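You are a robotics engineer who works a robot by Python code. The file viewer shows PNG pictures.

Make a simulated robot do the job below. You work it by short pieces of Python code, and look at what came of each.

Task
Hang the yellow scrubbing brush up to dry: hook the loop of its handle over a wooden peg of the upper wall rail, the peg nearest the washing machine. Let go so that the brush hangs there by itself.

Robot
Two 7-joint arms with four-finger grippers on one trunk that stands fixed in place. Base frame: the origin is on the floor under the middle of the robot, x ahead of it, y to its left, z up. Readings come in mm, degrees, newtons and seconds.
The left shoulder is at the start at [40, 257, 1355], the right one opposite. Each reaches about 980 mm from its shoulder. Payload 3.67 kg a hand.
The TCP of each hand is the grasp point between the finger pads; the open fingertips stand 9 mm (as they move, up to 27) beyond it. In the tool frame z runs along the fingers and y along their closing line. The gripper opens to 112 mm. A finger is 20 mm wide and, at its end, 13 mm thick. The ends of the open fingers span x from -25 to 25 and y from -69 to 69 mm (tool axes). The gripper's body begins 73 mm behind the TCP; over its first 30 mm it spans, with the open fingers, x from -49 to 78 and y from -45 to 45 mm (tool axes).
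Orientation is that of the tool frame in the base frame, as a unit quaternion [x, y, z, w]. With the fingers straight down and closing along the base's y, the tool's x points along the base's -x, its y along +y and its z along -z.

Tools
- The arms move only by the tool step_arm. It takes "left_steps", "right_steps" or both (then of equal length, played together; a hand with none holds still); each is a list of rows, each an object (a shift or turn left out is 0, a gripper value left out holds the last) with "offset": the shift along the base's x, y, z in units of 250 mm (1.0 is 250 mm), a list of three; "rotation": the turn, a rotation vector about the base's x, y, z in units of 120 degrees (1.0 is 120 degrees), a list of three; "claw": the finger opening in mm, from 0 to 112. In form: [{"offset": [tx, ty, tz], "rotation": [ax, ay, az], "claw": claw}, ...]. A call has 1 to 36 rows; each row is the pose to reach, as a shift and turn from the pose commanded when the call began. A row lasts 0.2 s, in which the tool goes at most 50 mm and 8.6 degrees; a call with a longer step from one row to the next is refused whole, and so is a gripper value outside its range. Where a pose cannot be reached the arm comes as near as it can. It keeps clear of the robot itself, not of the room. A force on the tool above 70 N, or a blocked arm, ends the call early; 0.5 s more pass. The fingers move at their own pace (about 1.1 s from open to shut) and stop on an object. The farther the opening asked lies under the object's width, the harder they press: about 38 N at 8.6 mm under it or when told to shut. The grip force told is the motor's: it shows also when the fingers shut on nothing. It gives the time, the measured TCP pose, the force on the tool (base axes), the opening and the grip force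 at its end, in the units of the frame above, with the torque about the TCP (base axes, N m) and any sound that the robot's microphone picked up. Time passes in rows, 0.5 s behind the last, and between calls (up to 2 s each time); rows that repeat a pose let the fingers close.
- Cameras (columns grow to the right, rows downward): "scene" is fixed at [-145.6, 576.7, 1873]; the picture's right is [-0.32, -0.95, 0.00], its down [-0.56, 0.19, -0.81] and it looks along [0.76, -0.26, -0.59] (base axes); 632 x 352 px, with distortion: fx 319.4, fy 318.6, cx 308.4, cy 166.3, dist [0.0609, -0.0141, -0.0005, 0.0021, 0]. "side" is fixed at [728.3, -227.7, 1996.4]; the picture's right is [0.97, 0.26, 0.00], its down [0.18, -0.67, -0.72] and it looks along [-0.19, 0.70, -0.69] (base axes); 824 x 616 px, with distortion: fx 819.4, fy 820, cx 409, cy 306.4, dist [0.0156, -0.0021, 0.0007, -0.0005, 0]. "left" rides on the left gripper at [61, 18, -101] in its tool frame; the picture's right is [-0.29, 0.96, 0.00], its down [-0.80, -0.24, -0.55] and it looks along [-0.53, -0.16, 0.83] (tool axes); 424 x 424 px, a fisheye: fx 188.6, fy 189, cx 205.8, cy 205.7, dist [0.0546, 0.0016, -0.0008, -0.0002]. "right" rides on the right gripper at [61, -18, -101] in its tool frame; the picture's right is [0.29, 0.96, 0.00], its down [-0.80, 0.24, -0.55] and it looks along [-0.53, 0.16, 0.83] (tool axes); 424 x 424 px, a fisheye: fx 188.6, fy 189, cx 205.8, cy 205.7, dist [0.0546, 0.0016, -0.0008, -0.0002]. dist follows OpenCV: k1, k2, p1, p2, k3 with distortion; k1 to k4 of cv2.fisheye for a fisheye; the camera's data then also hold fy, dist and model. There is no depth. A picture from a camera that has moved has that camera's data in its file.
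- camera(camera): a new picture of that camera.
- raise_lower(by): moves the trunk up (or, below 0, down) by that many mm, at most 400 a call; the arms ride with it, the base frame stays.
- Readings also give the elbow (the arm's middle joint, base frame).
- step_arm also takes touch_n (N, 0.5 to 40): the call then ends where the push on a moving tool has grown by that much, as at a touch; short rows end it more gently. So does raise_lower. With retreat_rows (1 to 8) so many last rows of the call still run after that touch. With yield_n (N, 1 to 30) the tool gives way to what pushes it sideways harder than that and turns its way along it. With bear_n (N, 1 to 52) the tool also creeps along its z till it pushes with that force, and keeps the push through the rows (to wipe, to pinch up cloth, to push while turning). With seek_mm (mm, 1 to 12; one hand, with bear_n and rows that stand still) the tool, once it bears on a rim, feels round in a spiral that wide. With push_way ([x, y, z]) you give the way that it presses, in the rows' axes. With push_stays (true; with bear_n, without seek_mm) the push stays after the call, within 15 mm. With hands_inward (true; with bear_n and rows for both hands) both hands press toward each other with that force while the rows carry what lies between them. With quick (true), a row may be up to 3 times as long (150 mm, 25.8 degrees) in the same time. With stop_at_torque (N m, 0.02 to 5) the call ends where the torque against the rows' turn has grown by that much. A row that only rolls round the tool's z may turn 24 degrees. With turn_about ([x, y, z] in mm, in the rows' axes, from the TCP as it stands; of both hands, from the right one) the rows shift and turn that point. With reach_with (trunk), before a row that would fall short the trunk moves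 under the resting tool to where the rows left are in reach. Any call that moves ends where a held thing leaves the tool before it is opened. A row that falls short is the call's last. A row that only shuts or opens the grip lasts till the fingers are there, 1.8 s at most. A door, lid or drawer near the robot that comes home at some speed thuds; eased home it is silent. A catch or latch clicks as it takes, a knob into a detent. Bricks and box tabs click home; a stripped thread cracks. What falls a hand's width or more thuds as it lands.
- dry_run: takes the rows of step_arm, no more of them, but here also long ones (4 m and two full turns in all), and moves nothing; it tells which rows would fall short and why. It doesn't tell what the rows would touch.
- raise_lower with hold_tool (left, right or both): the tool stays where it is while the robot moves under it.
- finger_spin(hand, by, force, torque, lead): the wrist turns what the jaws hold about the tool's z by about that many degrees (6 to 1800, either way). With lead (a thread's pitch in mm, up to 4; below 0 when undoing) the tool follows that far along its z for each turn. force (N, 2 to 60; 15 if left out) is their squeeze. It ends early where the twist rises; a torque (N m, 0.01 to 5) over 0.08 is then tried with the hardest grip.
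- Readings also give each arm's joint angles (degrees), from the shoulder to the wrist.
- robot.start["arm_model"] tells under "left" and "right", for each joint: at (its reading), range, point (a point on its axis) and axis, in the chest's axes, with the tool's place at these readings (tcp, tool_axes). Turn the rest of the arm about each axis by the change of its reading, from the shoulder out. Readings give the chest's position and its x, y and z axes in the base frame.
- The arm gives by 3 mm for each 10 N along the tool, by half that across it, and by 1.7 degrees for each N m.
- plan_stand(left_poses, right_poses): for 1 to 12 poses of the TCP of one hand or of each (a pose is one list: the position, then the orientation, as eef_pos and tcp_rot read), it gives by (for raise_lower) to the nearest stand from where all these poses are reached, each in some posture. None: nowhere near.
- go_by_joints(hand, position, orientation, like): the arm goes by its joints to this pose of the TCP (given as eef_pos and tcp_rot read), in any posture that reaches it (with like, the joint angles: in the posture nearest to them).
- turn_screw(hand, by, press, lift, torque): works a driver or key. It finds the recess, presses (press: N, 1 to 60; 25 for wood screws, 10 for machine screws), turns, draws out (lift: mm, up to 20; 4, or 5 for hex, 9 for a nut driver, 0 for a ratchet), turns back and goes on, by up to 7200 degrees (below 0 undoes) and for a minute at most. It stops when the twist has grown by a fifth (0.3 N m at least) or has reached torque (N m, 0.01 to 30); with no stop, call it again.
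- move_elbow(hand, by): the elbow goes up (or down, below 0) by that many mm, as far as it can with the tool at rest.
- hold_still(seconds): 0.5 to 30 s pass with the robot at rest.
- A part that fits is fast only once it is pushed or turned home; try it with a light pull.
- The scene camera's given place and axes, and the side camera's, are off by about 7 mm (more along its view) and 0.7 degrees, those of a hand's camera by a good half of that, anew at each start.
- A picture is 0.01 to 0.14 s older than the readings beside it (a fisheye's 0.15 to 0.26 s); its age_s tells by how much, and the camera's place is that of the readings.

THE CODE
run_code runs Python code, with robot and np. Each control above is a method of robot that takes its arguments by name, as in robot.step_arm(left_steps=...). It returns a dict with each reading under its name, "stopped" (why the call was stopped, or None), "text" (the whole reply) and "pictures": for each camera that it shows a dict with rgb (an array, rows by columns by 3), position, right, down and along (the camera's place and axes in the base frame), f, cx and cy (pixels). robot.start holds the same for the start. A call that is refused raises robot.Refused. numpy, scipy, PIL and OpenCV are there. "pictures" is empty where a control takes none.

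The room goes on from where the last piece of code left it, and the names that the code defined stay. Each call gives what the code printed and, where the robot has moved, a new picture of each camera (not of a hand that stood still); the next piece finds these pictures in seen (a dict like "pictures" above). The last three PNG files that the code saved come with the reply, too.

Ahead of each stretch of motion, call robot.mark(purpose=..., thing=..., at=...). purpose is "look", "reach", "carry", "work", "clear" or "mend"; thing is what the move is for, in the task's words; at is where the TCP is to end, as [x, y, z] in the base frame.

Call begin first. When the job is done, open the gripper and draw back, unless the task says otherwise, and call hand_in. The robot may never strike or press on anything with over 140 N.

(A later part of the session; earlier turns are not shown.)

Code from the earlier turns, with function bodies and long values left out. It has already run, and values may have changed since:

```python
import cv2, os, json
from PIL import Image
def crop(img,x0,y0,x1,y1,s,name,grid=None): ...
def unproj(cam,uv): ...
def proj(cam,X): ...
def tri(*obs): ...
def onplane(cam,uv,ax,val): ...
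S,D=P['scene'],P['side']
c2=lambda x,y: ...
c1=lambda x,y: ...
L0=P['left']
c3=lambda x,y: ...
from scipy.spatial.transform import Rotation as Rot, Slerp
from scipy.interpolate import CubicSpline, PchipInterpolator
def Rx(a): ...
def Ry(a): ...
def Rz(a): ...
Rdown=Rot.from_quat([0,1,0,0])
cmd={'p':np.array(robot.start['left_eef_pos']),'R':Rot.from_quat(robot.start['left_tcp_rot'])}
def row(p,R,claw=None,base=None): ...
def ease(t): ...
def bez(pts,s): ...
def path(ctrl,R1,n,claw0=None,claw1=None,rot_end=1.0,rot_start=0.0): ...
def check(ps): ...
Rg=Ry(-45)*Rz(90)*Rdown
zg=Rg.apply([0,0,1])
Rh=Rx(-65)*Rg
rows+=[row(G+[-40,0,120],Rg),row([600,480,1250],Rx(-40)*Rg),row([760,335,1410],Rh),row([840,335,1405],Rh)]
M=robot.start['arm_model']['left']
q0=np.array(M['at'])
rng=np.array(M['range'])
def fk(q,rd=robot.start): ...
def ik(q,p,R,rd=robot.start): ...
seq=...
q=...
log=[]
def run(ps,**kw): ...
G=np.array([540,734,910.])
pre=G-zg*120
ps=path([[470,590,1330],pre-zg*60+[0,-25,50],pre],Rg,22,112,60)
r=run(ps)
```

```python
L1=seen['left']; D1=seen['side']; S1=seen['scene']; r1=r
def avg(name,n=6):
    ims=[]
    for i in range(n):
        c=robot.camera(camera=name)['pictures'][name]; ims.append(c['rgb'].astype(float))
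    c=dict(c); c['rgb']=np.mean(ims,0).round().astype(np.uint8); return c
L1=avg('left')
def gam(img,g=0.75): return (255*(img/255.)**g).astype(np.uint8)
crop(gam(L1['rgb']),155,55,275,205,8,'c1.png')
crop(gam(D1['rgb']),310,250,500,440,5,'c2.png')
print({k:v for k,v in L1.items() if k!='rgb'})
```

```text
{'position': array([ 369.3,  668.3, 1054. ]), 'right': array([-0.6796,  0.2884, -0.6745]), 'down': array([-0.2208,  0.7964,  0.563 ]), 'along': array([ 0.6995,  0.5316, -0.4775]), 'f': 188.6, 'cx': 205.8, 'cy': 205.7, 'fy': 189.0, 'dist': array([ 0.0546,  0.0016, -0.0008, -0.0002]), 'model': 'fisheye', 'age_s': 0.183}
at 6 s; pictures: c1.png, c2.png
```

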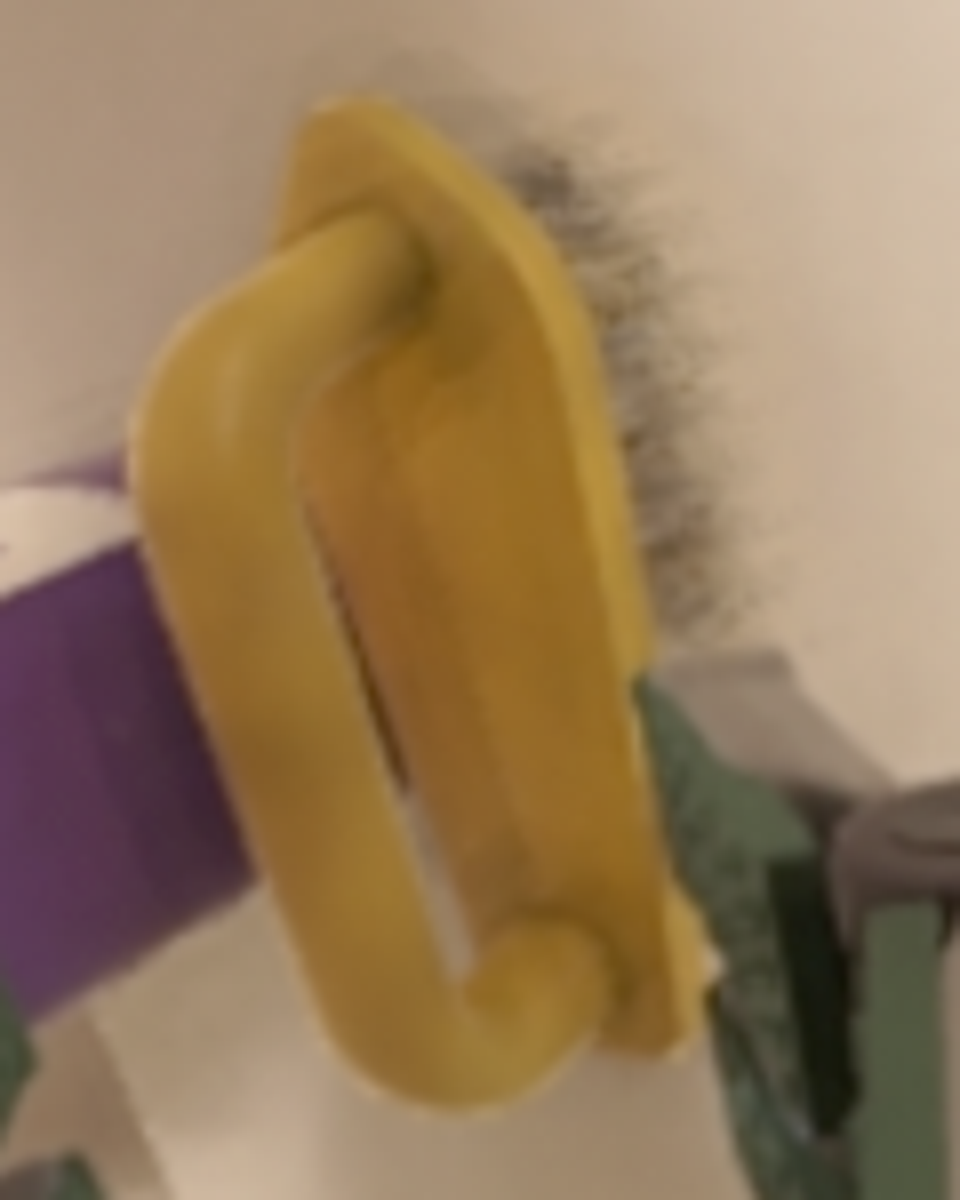

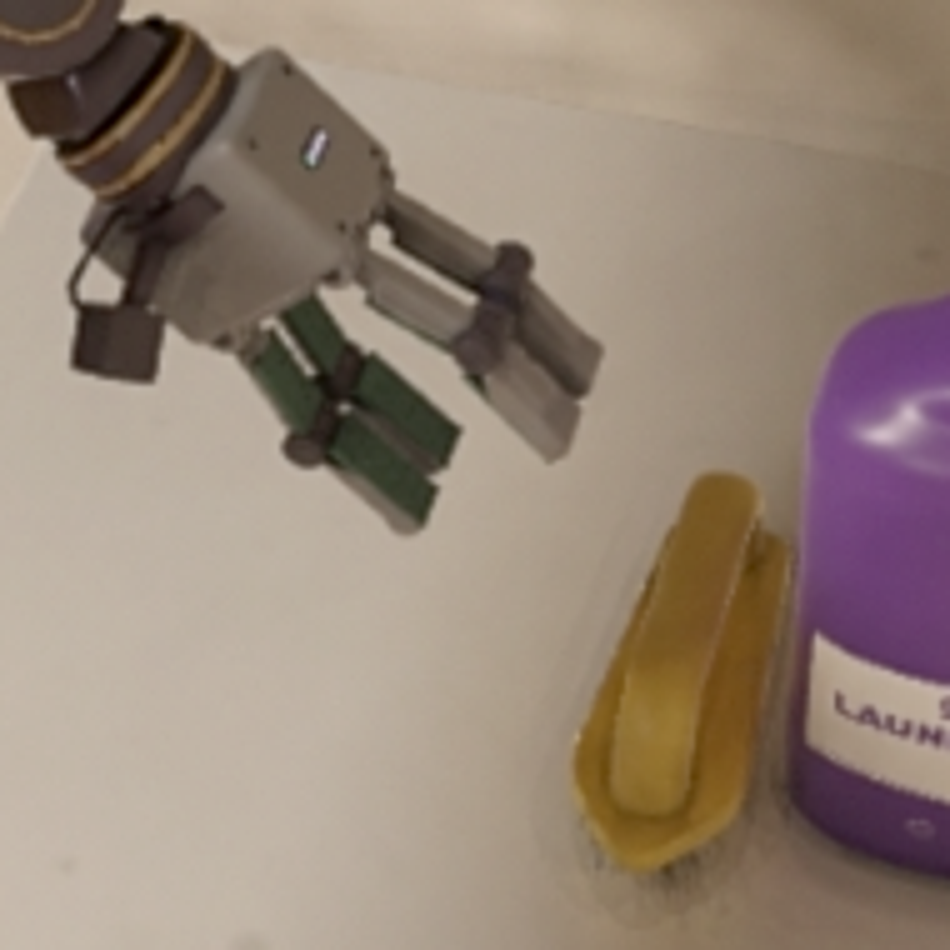

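```python
l1=lambda x,y:(155+x/8-.5,55+y/8-.5)
print('tip',tri((S,c2(672,350)),(D,c1(305,822)),(L0,c3(130,280)),(L1,l1(345,105))))
print('tip L0 L1',tri((L0,c3(130,280)),(L1,l1(345,105))), 'D L1',tri((D,c1(305,822)),(L1,l1(345,105))))
# rays of bar silhouettes, expressed as lines in x-z plane
def xz(cam,uv,name,zref=910):
    o,d=unproj(cam,uv); t=(zref-o[2])/d[2]; p=o+t*d
    n=np.array([d[2],-d[0]]); n/=np.linalg.norm(n)
    print(name,p.round(1),'ang from vertical',round(np.degrees(np.arctan2(d[0],-d[2])),1),'off',round(float(n@(p[[0,2]]-[540,910])),1))
for uv in [(150,570),(205,720),(265,880),(315,1000)]: xz(L1,l1(*uv),'L1 top')
for uv in [(310,520),(355,660),(400,800),(440,940)]: xz(L1,l1(*uv),'L1 bot')
for uv in [(300,340),(400,310),(480,290)]: xz(S,c2(*uv),'S top')
for uv in [(280,432),(400,385),(490,358)]: xz(S,c2(*uv),'S bot')
for uv in [(293,500),(330,385),(375,250)]: xz(D,c1(*uv),'D left')
for uv in [(408,525),(450,395),(492,265)]: xz(D,c1(*uv),'D right')
for uv in [(305,500),(345,610),(410,790),(470,940)]: xz(L1,l1(*uv),'L1 far plate edge',868)
for uv in [(555,360),(600,550),(640,750),(668,1000)]: xz(L1,l1(*uv),'L1 near plate top edge',868)
for uv in [(595,330),(648,640),(715,970)]: xz(L1,l1(*uv),'L1 near plate bottom edge',868)
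for uv in [(205,620),(260,470),(350,290)]: xz(D,c1(*uv),'D left plate',868)
for uv in [(475,690),(505,510),(545,340)]: xz(D,c1(*uv),'D right plate',868)
for uv in [(230,182),(340,163),(470,148)]: xz(L0,c3(*uv),'L0 near plate',868)
for uv in [(250,340),(380,305),(500,268)]: xz(L0,c3(*uv),'L0 far',868)
# fingertips seen by side camera
d1=lambda x,y:(310+x/5-.5,250+y/5-.5)
pT=np.array(r1['left_eef_pos']); RT=Rot.from_quat(r1['left_tcp_rot'])
for nm,uv,xt in [('near finger,cam side, inner',(437,487),None),('near finger far inner',(460,430),None),('far finger outer',(565,455),None),('far finger outer b',(602,350),None)]:
    o,d=unproj(D,d1(*uv)); o=RT.inv().apply(o-pT); d=RT.inv().apply(d)
    print(nm,[(o+d*(z-o[2])/d[2]).round(1) for z in (15,20,25)])
for nm,uv in [('near finger inner corner +x',l1(640,683)),('near finger outer corner',l1(778,650)),('near finger 2 inner',l1(712,985)),('far',(147,165)),('far b',(160,187)),('far2',(165,199))]:
    o,d=unproj(L1,uv); o=RT.inv().apply(o-pT); d=RT.inv().apply(d)
    print(nm,[(o+d*(z-o[2])/d[2]).round(1) for z in (15,20,25)])
```

```text
tip (array([539.8, 637.5, 874.7]), [3.5, 6.2, 7.6, 5.9])
tip L0 L1 (array([530.5, 636.9, 891.2]), [1.9, 1.9]) D L1 (array([546.4, 635.4, 875.6]), [0.6, 0.6])
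L1 top [588.4 697.  910. ] ang from vertical 56.7 off -26.6
L1 top [588.5 724.7 910. ] ang from vertical 56.7 off -26.6
L1 top [588.2 756.1 910. ] ang from vertical 56.7 off -26.5
L1 top [586.4 781.1 910. ] ang from vertical 56.4 off -25.6
L1 bot [544.4 693.9 910. ] ang from vertical 50.6 off -2.8
L1 bot [544.6 716.  910. ] ang from vertical 50.6 off -2.9
L1 bot [544.7 739.2 910. ] ang from vertical 50.6 off -3.0
L1 bot [545.8 764.1 910. ] ang from vertical 50.8 off -3.7
S top [556.  751.4 910. ] ang from vertical 36.1 off -12.9
S top [556.4 720.1 910. ] ang from vertical 36.1 off -13.2
S top [555.2 694.8 910. ] ang from vertical 36.0 off -12.3
S bot [524.8 758.2 910. ] ang from vertical 34.8 off 12.5
S bot [528.8 721.5 910. ] ang from vertical 35.0 off 9.2
S bot [528.9 693.5 910. ] ang from vertical 35.0 off 9.1
D left [528.2 693.4 910. ] ang from vertical -10.4 off 11.6
D left [528.1 728.2 910. ] ang from vertical -10.4 off 11.7
D left [528.4 770.7 910. ] ang from vertical -10.4 off 11.4
D right [554.1 693.  910. ] ang from vertical -9.1 off -13.9
D right [554.5 732.3 910. ] ang from vertical -9.1 off -14.3
D right [555.  773.1 910. ] ang from vertical -9.1 off -14.8
L1 far plate edge [595.  697.4 868. ] ang from vertical 50.5 off -2.6
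L1 far plate edge [593.9 719.7 868. ] ang from vertical 50.4 off -2.1
L1 far plate edge [591.9 757.5 868. ] ang from vertical 50.1 off -1.0
L1 far plate edge [588.  791.1 868. ] ang from vertical 49.6 off 0.9
L1 near plate top edge [527.8 682.7 868. ] ang from vertical 40.4 off 36.5
L1 near plate top edge [529.  713.5 868. ] ang from vertical 40.7 off 35.7
L1 near plate top edge [531.2 748.2 868. ] ang from vertical 41.0 off 34.2
L1 near plate top edge [538.6 798.  868. ] ang from vertical 42.3 off 29.3
L1 near plate bottom edge [518.8 679.5 868. ] ang from vertical 38.8 off 42.8
L1 near plate bottom edge [523.9 728.9 868. ] ang from vertical 39.7 off 39.2
L1 near plate bottom edge [525.9 789.9 868. ] ang from vertical 40.1 off 37.8
D left plate [509.9 689.7 868. ] ang from vertical -11.0 off 21.6
D left plate [511.1 735.8 868. ] ang from vertical -10.9 off 20.5
D left plate [517.9 795.3 868. ] ang from vertical -10.6 off 14.0
D right plate [572.4 685.9 868. ] ang from vertical -7.9 off -37.8
D right plate [567.5 738.7 868. ] ang from vertical -8.1 off -33.2
D right plate [565.3 791.8 868. ] ang from vertical -8.2 off -31.0
L0 near plate [504.9 685.1 868. ] ang from vertical 5.8 off 39.2
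L0 near plate [507.1 729.3 868. ] ang from vertical 6.0 off 37.1
L0 near plate [511.8 782.1 868. ] ang from vertical 6.3 off 32.7
L0 far [567.6 679.  868. ] ang from vertical 10.5 off -19.5
L0 far [565.6 733.6 868. ] ang from vertical 10.3 off -17.7
L0 far [561.2 785.4 868. ] ang from vertical 10.0 off -13.6
near finger,cam side, inner [array([39.4,  7.5, 15. ]), array([30.8, 16. , 20. ]), array([22.1, 24.4, 25. ])]
near finger far inner [array([11.9,  6.7, 15. ]), array([ 2.9, 15.2, 20. ]), array([-6. , 23.7, 25. ])]
far finger outer [array([ 59.3, -62.1,  15. ]), array([ 50.8, -54.2,  20. ]), array([ 42.3, -46.4,  25. ])]
far finger outer b [array([  8.8, -62. ,  15. ]), array([ -0.2, -54.1,  20. ]), array([ -9.1, -46.3,  25. ])]
near finger inner corner +x [array([31.3, 27.9, 15. ]), array([29.9, 28.3, 20. ]), array([28.5, 28.6, 25. ])]
near finger outer corner [array([31.1, 38.9, 15. ]), array([29.7, 39.7, 20. ]), array([28.3, 40.6, 25. ])]
near finger 2 inner [array([ 4.5, 28. , 15. ]), array([ 2. , 28.3, 20. ]), array([-0.6, 28.7, 25. ])]
far [array([ 32.3, -30.7,  15. ]), array([ 31. , -32.9,  20. ]), array([ 29.6, -35.1,  25. ])]
far b [array([ 14.4, -28.9,  15. ]), array([ 12.2, -31. ,  20. ]), array([ 10.1, -33.1,  25. ])]
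far2 [array([  4.3, -29.4,  15. ]), array([  1.7, -31.5,  20. ]), array([ -0.9, -33.7,  25. ])]
at 6 s; pictures: none, as the robot has not moved
```

```python
D1=avg('side'); S1=avg('scene')
crop(gam(L1['rgb'],0.9),0,0,424,330,3,'c1.png')
crop(gam(S1['rgb']),100,200,290,352,6,'c2.png')
crop(gam(D1['rgb']),220,180,620,560,3,'c3.png')
```

```text
at 6 s; pictures: c1.png, c2.png, c3.png
```

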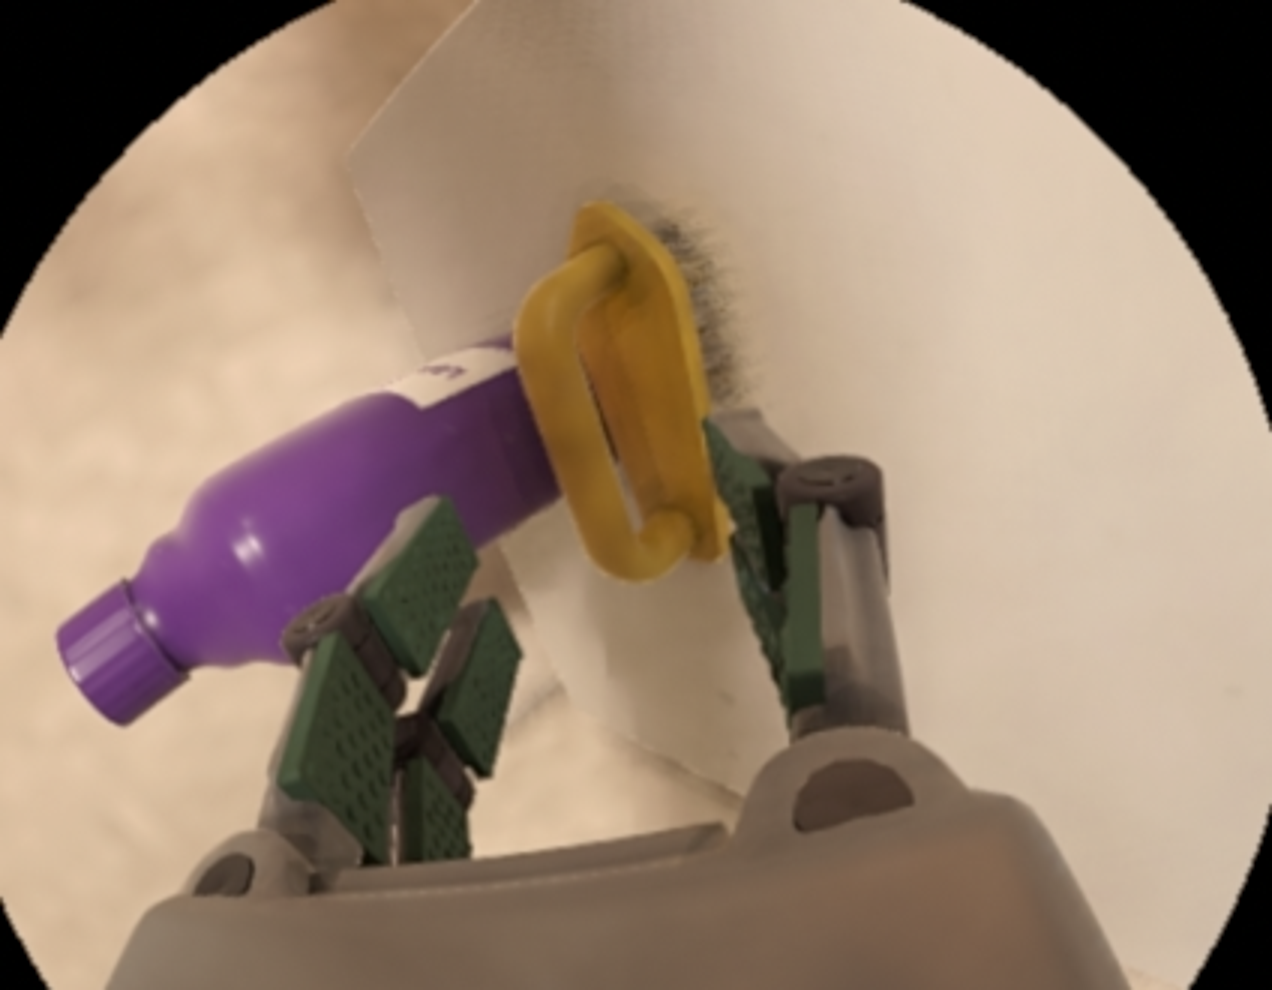

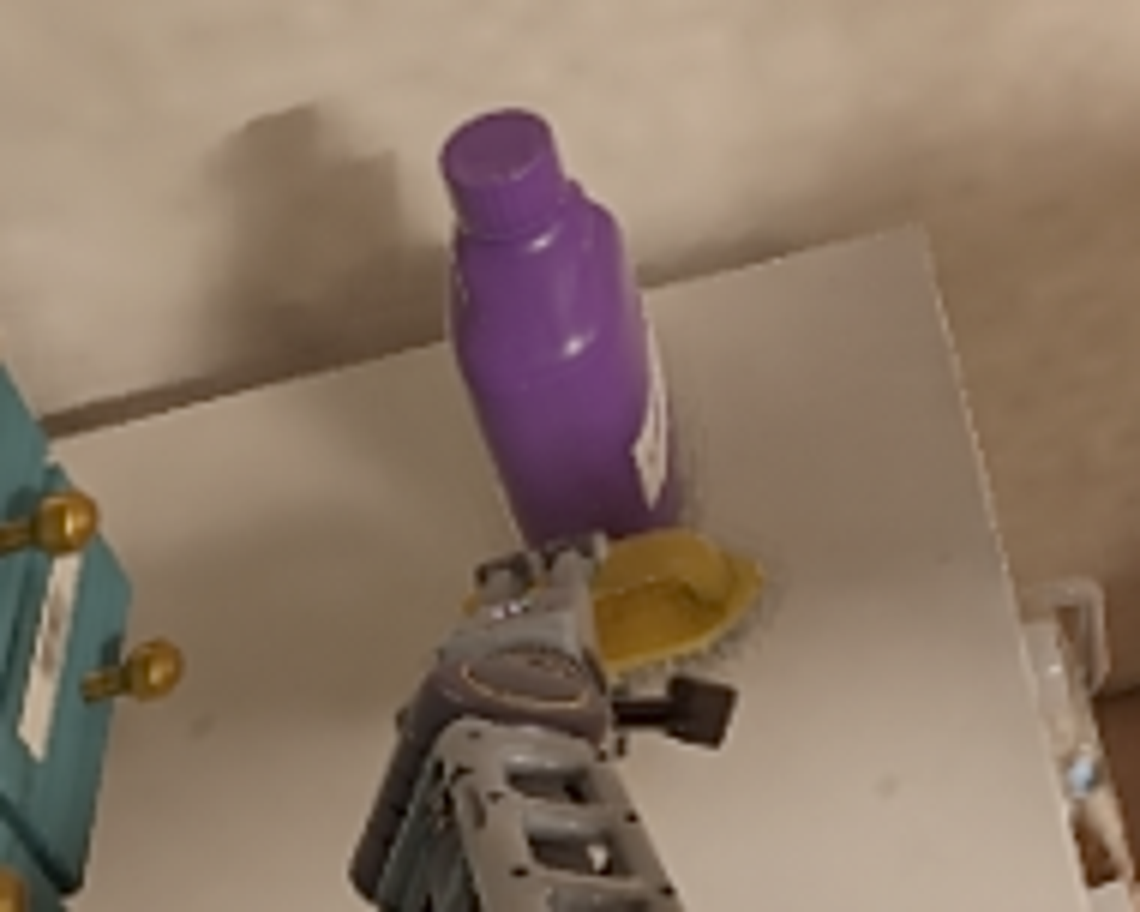

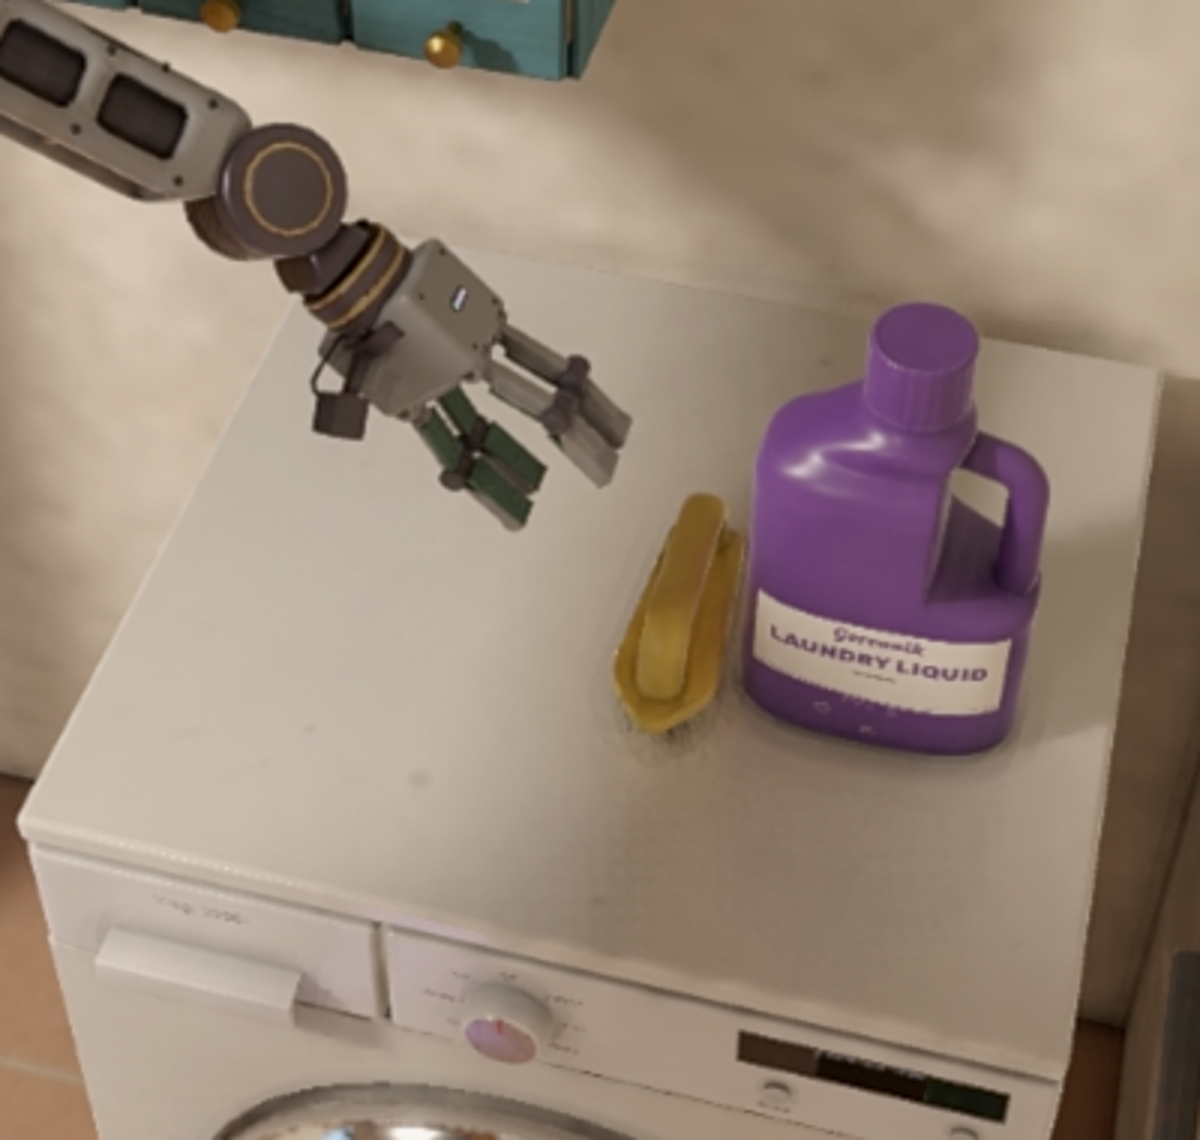

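```python
from scipy.optimize import least_squares
A1=lambda x,y:(x/3-.5,y/3-.5)
B1=lambda x,y:(100+x/6-.5,200+y/6-.5)
C1=lambda x,y:(220+x/3-.5,180+y/3-.5)
l0=lambda x,y:(150+x/4-.5,y/4-.5)
s0=lambda x,y:(x/4-.5,150+y/4-.5)
sr=lambda x,y:(250+x/6-.5,40+y/6-.5)
dr=lambda x,y:(630+x/4-.5,280+y/4-.5)
tool={'L0':(np.array(robot.start['left_eef_pos']),Rot.from_quat(robot.start['left_tcp_rot'])),'L1':(pT,RT)}
cams={'S':S,'D':D,'L0':L0,'L1':L1}
obs={
 'wfr':[('S',B1(920,226)),('D',C1(1063,1073)),('L0',l0(288,708)),('L1',A1(346,152))],
 'wfl':[('D',C1(19,823)),('L0',l0(114,163))],
 'spotA':[('S',B1(888,785)),('D',C1(419,778)),('L0',l0(268,343))],
 'spotB':[('S',B1(201,727)),('D',C1(826,361)),('L0',l0(624,425)),('L1',A1(725,698))],
 'spotC':[('D',(327,320)),('L0',l0(494,137)),('L1',A1(1233,690))],
 'cap':[('S',B1(496,149)),('D',C1(925,338)),('L1',A1(88,680))],
 'labTL':[('S',B1(631,447)),('D',C1(760,590)),('L1',A1(421,407))],
 'labBL':[('S',B1(650,508)),('D',C1(753,656))],
 'mint':[('S',B1(155,668)),('D',C1(443,48)),('L0',l0(688,175))],
 'rosem':[('S',B1(65,521)),('D',(365.5,148)),('L0',l0(790,147))],
 'tip':[('S',c2(672,350)),('D',c1(305,822)),('L0',c3(130,280)),('L1',l1(345,105))],
 'p1b':[('S',(275+378/24-.5,70+436/24-.5)),('D',dr(420,452))],
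 'p1t':[('S',(275+492/24-.5,70+552/24-.5)),('D',dr(108,358))],
 'p2b':[('S',sr(566,249)),('D',dr(442,1303))],
 'p2t':[('S',sr(606,268)),('D',dr(53,1172))],
 'railTL':[('S',sr(104,215)),('D',dr(482,60))],
 'railBL':[('S',sr(113,352)),('D',dr(388,290))],
 'lowpost':[('S',(283,151)),('D',dr(172,932))],
}
# finger points in tool frame (x,y; z = unknown tip length)
fing=[('L1','L1',(25,30.2),l1(640,683)),('L1','L1',(25,43.2),l1(778,650)),('L1','L1',(-5,30.2),l1(712,985)),('L1','L1',(25,-30.2),A1(444,497)),('L1','L1',(5,-30.2),A1(478,561)),('L1','L1',(-5,-30.2),A1(496,599)),('L1','L1',(-25,-30.2),A1(521,655)),
      ('D','L1',(25,30.2),d1(420,522)),('D','L1',(5,30.2),d1(439,488)),('D','L1',(-5,30.2),d1(446,467)),('D','L1',(-25,30.2),d1(461,431)),('D','L1',(25,-43.2),d1(566,452)),('D','L1',(-25,-43.2),d1(602,350))]
def adj(cam,dp,dw):
    c=dict(cam); Rr=Rot.from_rotvec(np.radians(dw)); c['position']=cam['position']+dp
    for k in ('right','down','along'): c[k]=Rr.apply(cam[k])
    return c
def getc(x,n):
    if n=='S': return adj(S,x[0:3],x[3:6])
    if n=='D': return adj(D,x[6:9],x[9:12])
    p,R=tool[n]; return adj(cams[n],R.apply(x[12:15]),R.apply(x[15:18]))
names=list(obs)
X0=np.concatenate([tri(*[(cams[c],uv) for c,uv in obs[n]])[0] for n in names])
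def res(x,verbose=False):
    C={n:getc(x,n) for n in cams}; out=[x[0:3]/5,x[3:6]/.45,x[6:9]/5,x[9:12]/.45,x[12:15]/3,x[15:18]/.3,[(x[18]-22)/4]]
    Xs=dict(zip(names,x[19:].reshape(-1,3)))
    for n in names:
        for c,uv in obs[n]:
            e=proj(C[c],Xs[n])[0]-uv; out.append(e/(0.8 if c=='D' else 0.6))
            if verbose: print(n,c,e.round(1),Xs[n].round(1))
    for c,t,xy,uv in fing:
        p,R=tool[t]; e=proj(C[c],p+R.apply([xy[0],xy[1],x[18]]))[0]-uv; out.append(e/1.2)
        if verbose: print('f',c,xy,e.round(1))
    zs=np.array([Xs[n][2] for n in ('wfr','wfl','spotA','spotB','spotC')]); out.append((zs-zs.mean())/1.5)
    out.append([(Xs['p1b'][2]-Xs['p2b'][2])/1,(Xs['p1t'][2]-Xs['p2t'][2])/1])
    return np.concatenate(out)
sol=least_squares(res,np.r_[np.zeros(18),22,X0],loss='soft_l1')
xb=sol.x; print(xb[:19].round(2)); _=res(xb,True)
```

```text
[-1.190e+00 -1.550e+00  4.620e+00  4.000e-02 -3.500e-01  2.100e-01
 -3.600e+00  8.700e+00 -6.000e-02  8.000e-02 -1.600e-01  2.000e-02
 -3.970e+00  1.930e+00  2.230e+00 -2.700e-01 -4.100e-01 -1.400e-01
  2.574e+01]
wfr S [ 0.5 -0.1] [800.3 507.6 843.3]
wfr D [ 0.3 -0.5] [800.3 507.6 843.3]
wfr L0 [-1.3 -0.7] [800.3 507.6 843.3]
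wfr L1 [-0.3  0.2] [800.3 507.6 843.3]
wfl D [0.2 0.1] [207.7 508.4 844.7]
wfl L0 [-0.1 -0.2] [207.7 508.4 844.7]
spotA S [-0.1  0.3] [418.7 595.5 846. ]
spotA D [0.3 1. ] [418.7 595.5 846. ]
spotA L0 [ 0.2 -0.4] [418.7 595.5 846. ]
spotB S [-2.  -0.3] [577.4 947.5 845.2]
spotB D [-6.  19.5] [577.4 947.5 845.2]
spotB L0 [1.2 0.4] [577.4 947.5 845.2]
spotB L1 [-0.  -0.2] [577.4 947.5 845.2]
spotC D [12.4 11.7] [300.4 836.6 844.3]
spotC L0 [-3.7  8.9] [300.4 836.6 844.3]
spotC L1 [0.4 1.4] [300.4 836.6 844.3]
cap S [ 0.1 -0.9] [ 660.4  728.1 1136.3]
cap D [-0.4 -0.5] [ 660.4  728.1 1136.3]
cap L1 [ 0.2 -0.2] [ 660.4  728.1 1136.3]
labTL S [ 0.4 -0.1] [591.7 696.  954.2]
labTL D [ 0.  -0.1] [591.7 696.  954.2]
labTL L1 [0.1 0.1] [591.7 696.  954.2]
labBL S [0.3 0.2] [591.3 696.1 896.7]
labBL D [ 0.2 -0.2] [591.3 696.1 896.7]
mint S [0.1 0. ] [ 368.4  839.9 1183.2]
mint D [0.3 0.1] [ 368.4  839.9 1183.2]
mint L0 [ 0.2 -0.3] [ 368.4  839.9 1183.2]
rosem S [0.1 0.1] [ 368.5  840.7 1275.9]
rosem D [ 0.3 -0.2] [ 368.5  840.7 1275.9]
rosem L0 [-0.1 -0.1] [ 368.5  840.7 1275.9]
tip S [-0.1  0.9] [542.8 642.5 876.2]
tip D [-1.7  0.9] [542.8 642.5 876.2]
tip L0 [0.1 0.5] [542.8 642.5 876.2]
tip L1 [-0.3  0.3] [542.8 642.5 876.2]
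p1b S [-0.3 -0.2] [ 878.   302.7 1449.5]
p1b D [-0.1  0.2] [ 878.   302.7 1449.5]
p1t S [ 0.1 -0.1] [ 809.9  303.9 1458.7]
p1t D [ 0.  -0.1] [ 809.9  303.9 1458.7]
p2b S [-0.6 -0.6] [ 878.4  102.8 1449.4]
p2b D [-0.1  0.1] [ 878.4  102.8 1449.4]
p2t S [0.4 0.5] [ 810.2  104.3 1458.9]
p2t D [ 0.1 -0.1] [ 810.2  104.3 1458.9]
railTL S [0.4 0.5] [ 879.5  378.2 1498.7]
railTL D [ 0.1 -0.2] [ 879.5  378.2 1498.7]
railBL S [-0.1 -0.1] [ 879.6  381.  1420.6]
railBL D [-0.  0.] [ 879.6  381.  1420.6]
lowpost S [-0.9 -0.5] [ 879.1  343.5 1197.2]
lowpost D [-0.2  0.2] [ 879.1  343.5 1197.2]
f L1 (25, 30.2) [-1.7 -1.1]
f L1 (25, 43.2) [ 0.  -1.8]
f L1 (-5, 30.2) [-1.4  0.5]
f L1 (25, -30.2) [ 1.6 -0.8]
f L1 (5, -30.2) [1.2 1.4]
f L1 (-5, -30.2) [ 0.4 -0.5]
f L1 (-25, -30.2) [1.6 0.5]
f D (25, 30.2) [0.1 0.1]
f D (5, 30.2) [-0.6 -1.2]
f D (-5, 30.2) [-0.5 -1. ]
f D (-25, 30.2) [-0.4 -1.7]
f D (25, -43.2) [ 0.6 -1. ]
f D (-25, -43.2) [ 0.6 -0.9]
at 6 s; pictures: none, as the robot has not moved
```

```python
obs['spotB']=[o for o in obs['spotB'] if o[0]!='D']
obs['spotC']=[o for o in obs['spotC'] if o[0]!='L1']
sol=least_squares(res,xb,loss='soft_l1'); xb=sol.x; np.set_printoptions(suppress=True); print(xb[:19].round(2))
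Xs=dict(zip(names,xb[19:].reshape(-1,3))); print({k:v.round(1).tolist() for k,v in Xs.items()})
C={n:getc(xb,n) for n in cams}
def xz2(cam,uv,zref):
    o,d=unproj(cam,uv); t=(zref-o[2])/d[2]; p=o+t*d
    n=np.array([-d[2],d[0]]); n/=np.linalg.norm(n)
    return p.round(1).tolist(),round(float(np.degrees(np.arctan2(d[0],-d[2]))),1),round(float(n@(p[[0,2]]-[540,zref])),1)
for nm,c,f,pts,z in [('L1 top','L1',l1,[(150,570),(205,720),(265,880),(315,1000)],925),('L1 bot','L1',l1,[(310,520),(355,660),(400,800),(440,940)],925),
 ('S top','S',c2,[(300,340),(400,310),(480,290)],925),('S bot','S',c2,[(280,432),(400,385),(490,358)],925),('D left','D',c1,[(293,500),(330,385),(375,250)],925),('D right','D',c1,[(408,525),(450,395),(492,265)],925),
 ('L1 far plate','L1',l1,[(305,500),(345,610),(410,790),(470,940)],882),('L1 near plate top','L1',l1,[(555,360),(600,550),(640,750),(668,1000)],882),('L1 near plate bot','L1',l1,[(595,330),(648,640),(715,970)],882),
 ('D l plate','D',c1,[(205,620),(260,470),(350,290)],882),('D r plate','D',c1,[(475,690),(505,510),(545,340)],882),('L0 near','L0',c3,[(230,182),(340,163),(470,148)],882),('L0 far','L0',c3,[(250,340),(380,305),(500,268)],882),('S near','S',c2,[(200,572),(400,527),(570,483)],882)]:
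    print(nm,[xz2(C[c],f(*uv),z) for uv in pts])
```

```text
[-0.58 -0.27  4.95  0.02 -0.29  0.13 -1.77  4.67 -1.47  0.31  0.02  0.09
 -4.86  1.7   0.68 -0.27 -0.1  -0.34 23.27]
{'wfr': [797.3, 507.3, 846.5], 'wfl': [205.6, 507.4, 849.2], 'spotA': [416.0, 595.2, 850.2], 'spotB': [570.9, 939.9, 849.9], 'spotC': [263.4, 859.5, 849.4], 'cap': [658.5, 728.7, 1137.0], 'labTL': [589.3, 695.9, 956.1], 'labBL': [588.7, 695.8, 899.7], 'mint': [366.2, 838.9, 1186.5], 'rosem': [366.5, 839.8, 1278.7], 'tip': [539.9, 642.3, 879.5], 'p1b': [877.9, 302.1, 1448.5], 'p1t': [809.8, 303.5, 1457.8], 'p2b': [878.3, 101.4, 1448.4], 'p2t': [810.2, 102.9, 1457.8], 'railTL': [879.5, 377.8, 1497.9], 'railBL': [879.2, 380.6, 1420.0], 'lowpost': [877.9, 343.2, 1197.0]}
L1 top [([560.0, 699.0, 925.0], 56.4, 11.1), ([559.9, 723.3, 925.0], 56.4, 11.0), ([559.3, 750.8, 925.0], 56.3, 10.7), ([557.6, 772.7, 925.0], 56.0, 9.8)]
L1 bot [([521.7, 696.1, 925.0], 50.3, -11.7), ([521.7, 715.5, 925.0], 50.3, -11.7), ([521.6, 735.8, 925.0], 50.2, -11.8), ([522.4, 757.7, 925.0], 50.4, -11.3)]
S top [([555.1, 751.7, 925.0], 36.3, 12.1), ([555.5, 720.7, 925.0], 36.4, 12.5), ([554.4, 695.5, 925.0], 36.3, 11.6)]
S bot [([523.9, 758.4, 925.0], 35.1, -13.2), ([528.0, 722.0, 925.0], 35.3, -9.8), ([528.2, 694.2, 925.0], 35.3, -9.6)]
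D left [([526.8, 693.9, 925.0], -10.6, -13.0), ([526.6, 728.5, 925.0], -10.6, -13.1), ([526.8, 770.7, 925.0], -10.6, -13.0)]
D right [([552.4, 693.5, 925.0], -9.2, 12.2), ([552.7, 732.5, 925.0], -9.2, 12.6), ([553.1, 773.1, 925.0], -9.2, 12.9)]
L1 far plate [([573.0, 700.3, 882.0], 50.2, 21.1), ([571.9, 720.5, 882.0], 50.0, 20.5), ([569.7, 754.9, 882.0], 49.7, 19.2), ([565.9, 785.3, 882.0], 49.2, 16.9)]
L1 near plate top [([512.2, 686.6, 882.0], 40.1, -21.2), ([513.1, 714.7, 882.0], 40.3, -20.5), ([514.8, 746.3, 882.0], 40.7, -19.1), ([521.2, 791.5, 882.0], 41.9, -14.0)]
L1 near plate bot [([504.0, 683.6, 882.0], 38.5, -28.1), ([508.3, 728.7, 882.0], 39.4, -24.5), ([509.7, 784.2, 882.0], 39.7, -23.3)]
D l plate [([508.4, 691.6, 882.0], -11.1, -31.0), ([509.4, 737.5, 882.0], -11.0, -30.0), ([516.1, 796.7, 882.0], -10.7, -23.5)]
D r plate [([570.3, 687.9, 882.0], -8.0, 30.0), ([565.4, 740.4, 882.0], -8.2, 25.1), ([563.0, 793.3, 882.0], -8.4, 22.8)]
L0 near [([508.8, 688.2, 882.0], 5.9, -31.0), ([510.8, 731.6, 882.0], 6.0, -29.1), ([515.1, 783.6, 882.0], 6.4, -24.8)]
L0 far [([570.5, 682.5, 882.0], 10.5, 30.0), ([568.3, 736.2, 882.0], 10.3, 27.8), ([563.7, 787.2, 882.0], 10.0, 23.3)]
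S near [([513.0, 791.4, 882.0], 33.5, -22.6), ([507.3, 730.9, 882.0], 33.3, -27.4), ([504.4, 678.0, 882.0], 33.2, -29.8)]
at 6 s; pictures: none, as the robot has not moved
```

```python
for nm,uv in [('front post base c',(385,262)),('front post mid',(300,310)),('front bend',(222,400)),('bar',(228,540)),('bar',(335,850)),('rear bend',(420,1040)),('rear post',(520,1030)),('rear base',(555,965)),('inner front corner',(300,420)),('inner front post',(375,348)),('inner rear corner',(462,990))]:
    print(nm,onplane(C['L1'],l1(*uv),0,540))
for nm,uv in [('post base front edge',(320,745)),('bend top',(343,540)),('rear top',(440,195))]:
    print(nm,[onplane(C['D'],c1(*uv),2,z) for z in (884,905,930)])
cl=np.array([[540,669,884],[540,678,905],[540,685,917],[540,698,925],[540,730,925],[540,765,925],[540,779,919],[540,785,905],[540,787,884]],float)
def tube(cl,a=13,b=9.5,n=16):
    s=np.r_[0,np.cumsum(np.linalg.norm(np.diff(cl,axis=0),axis=1))]; f=PchipInterpolator(s,cl); out=[]
    for u in np.linspace(0,s[-1],30):
        t=f(u,1); t/=np.linalg.norm(t); nn=np.cross([1,0,0],t)
        out.append([f(u)+a*np.cos(p)*np.array([1,0,0])+b*np.sin(p)*nn for p in np.linspace(0,2*np.pi,n+1)])
    return np.array(out)
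plate=np.array([[540,641,884],[509,678,884],[511,735,884],[516,797,884],[540,803,884],[564,797,884],[569,735,884],[571,678,884],[540,641,884]],float)
def overlay(cam,img,box,s,name,lines,g=0.8):
    x0,y0,x1,y1=box
    im=np.array(Image.fromarray(gam(img,g)).crop(box).resize(((x1-x0)*s,(y1-y0)*s),Image.BICUBIC))
    for Ln,col in lines:
        uv=(proj(cam,Ln)+.5-[x0,y0])*s
        cv2.polylines(im,[uv.round().astype(np.int32)],False,col,1,cv2.LINE_AA)
    Image.fromarray(im).save(name)
T=tube(cl); lines=[(t,(0,0,255)) for t in T]+[(plate,(255,0,0))]
overlay(C['L1'],L1['rgb'],(155,55,275,205),7,'c1.png',lines)
overlay(C['D'],D['rgb'],(400,320,500,440),8,'c2.png',lines)
overlay(C['S'],S['rgb'],(160,260,250,335),10,'c3.png',lines)
```

```text
front post base c [540.  666.6 880.6]
front post mid [540.  670.  899.6]
front bend [540.  678.6 918. ]
bar [540.  696.9 924.7]
bar [540.  744.8 924.4]
rear bend [540.  780.1 920.5]
rear post [540.  790.6 899.4]
rear base [540.  784.4 887.4]
inner front corner [540.  685.  905.9]
inner front post [540.  678.6 887.8]
inner rear corner [540.  777.3 909.1]
post base front edge [array([541.6, 662.4, 884. ]), array([545.1, 645.7, 905. ]), array([549.2, 625.8, 930. ])]
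bend top [array([532.7, 720.5, 884. ]), array([536.4, 702.7, 905. ]), array([540.7, 681.4, 930. ])]
rear top [array([529.8, 830.1, 884. ]), array([533.5, 810.2, 905. ]), array([537.9, 786.5, 930. ])]
at 6 s; pictures: c1.png, c2.png, c3.png
```

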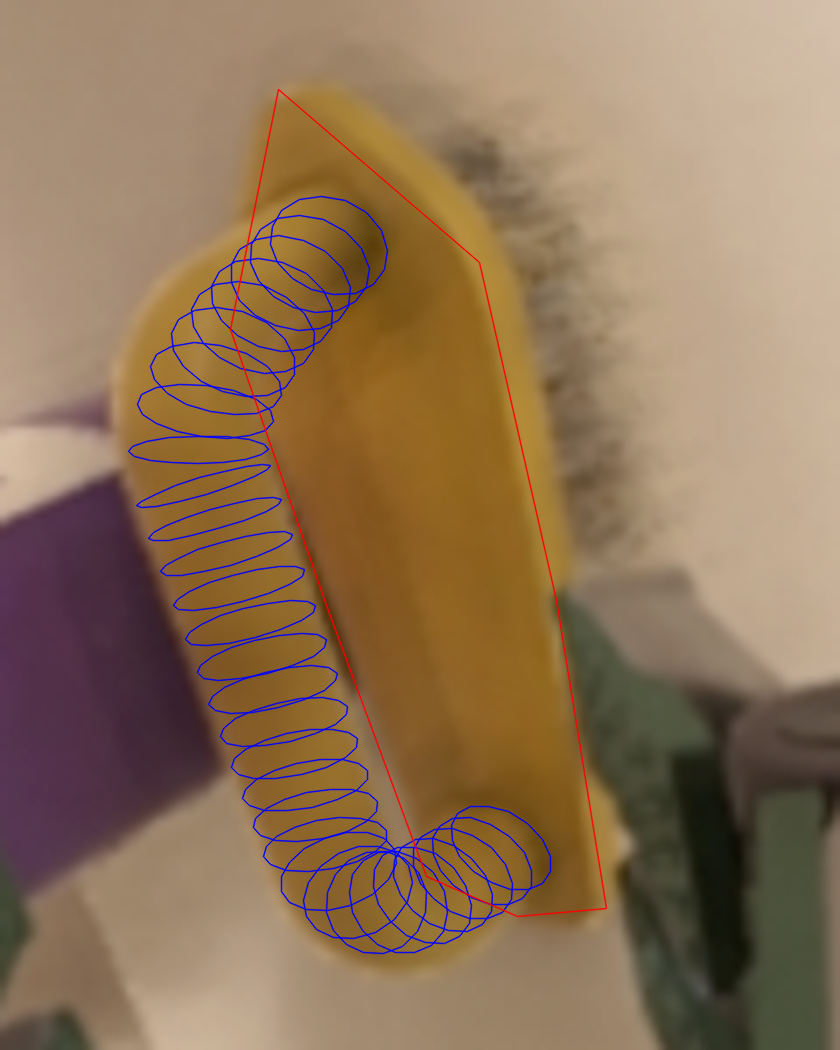

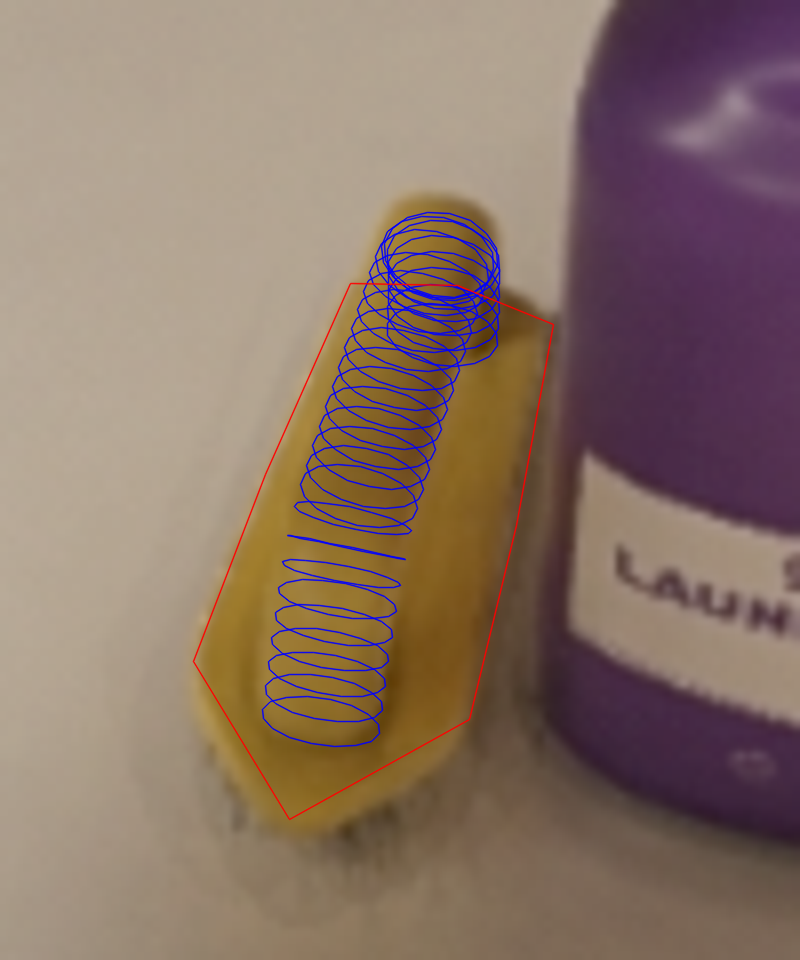

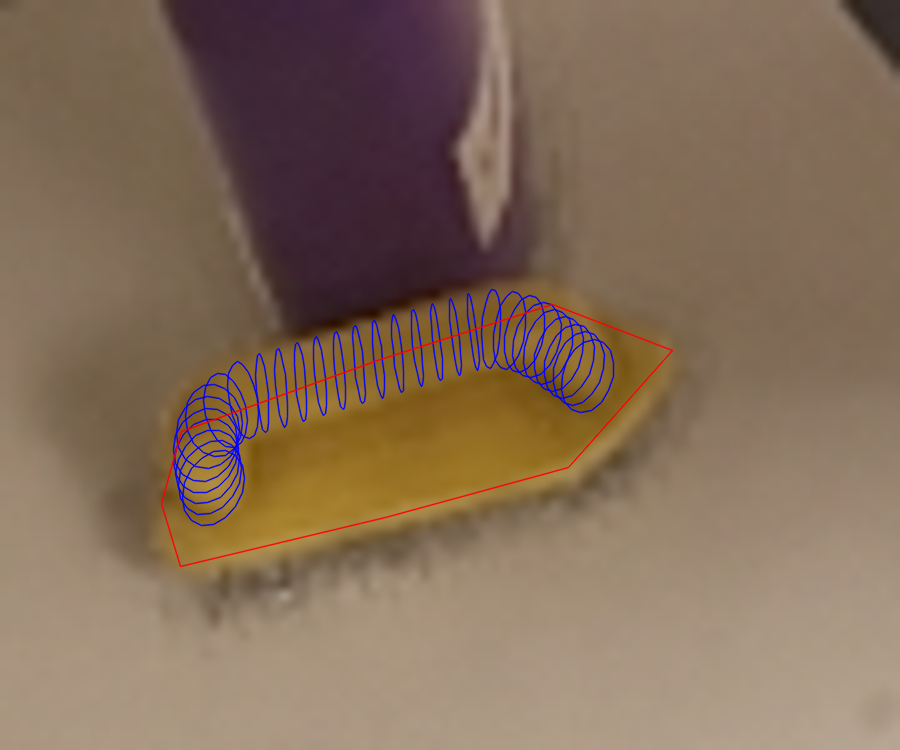

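```python
cl=np.array([[540,667,884],[540,673,906],[540,680,919],[540,693,925],[540,730,925],[540,772,925],[540,785,919],[540,790,905],[540,787,884]],float)
T=tube(cl,13,10)
cmd['p']=np.array(r1['left_eef_pos'])
bar=np.array([540,742,925.]); G=bar-12*zg
ps=path([G-zg*60,G],Rg,8,60,46)
print(check(ps))
robot.mark(purpose='reach',thing='yellow scrubbing brush',at=[float(v) for v in G])
r2=run(ps)
def calL(c,r):
    R=Rot.from_quat(r['left_tcp_rot']); return adj(c,R.apply(xb[12:15]),R.apply(xb[15:18]))
L2=avg('left',4)
lines=[(t,(0,0,255)) for t in T[::3]]+[(plate,(255,0,0))]
overlay(calL(L2,r2),L2['rgb'],(100,20,330,280),4,'c1.png',lines)
D2=avg('side',3)
crop(gam(D2['rgb']),370,300,510,440,6,'c2.png')
```

```text
(np.float64(19.3), 0)
t: 8.5
left_eef_pos: [532.9, 742.7, 932.8]
left_tcp_rot: [0.653, -0.653, 0.273, -0.271]
left_wrist_force: [-0.2, 0.4, 0.0]
left_ft_torque: [-0.02, 0.02, 0.04]
left_finger_gap: 46.4
left_finger_force: 0.1
left_joint angles: [54.5, 88.5, -92.4, 73.7, 155.6, -16.4, 23.5]
left_elbow: [73.5, 610.0, 1327.2]
left joints allow a turn about the tool's z of: [200.0, -150.0]
trunk travel left (down, up): [-471.0, 43.0]
chest position: [4.7, 4.0, 1349.2]
chest axes: [[1.0, 0.0, -0.0035], [0.0, 1.0, -0.0028], [0.0035, 0.0028, 1.0]]
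at 8 s; pictures: scene, left, side, c1.png, c2.png
```

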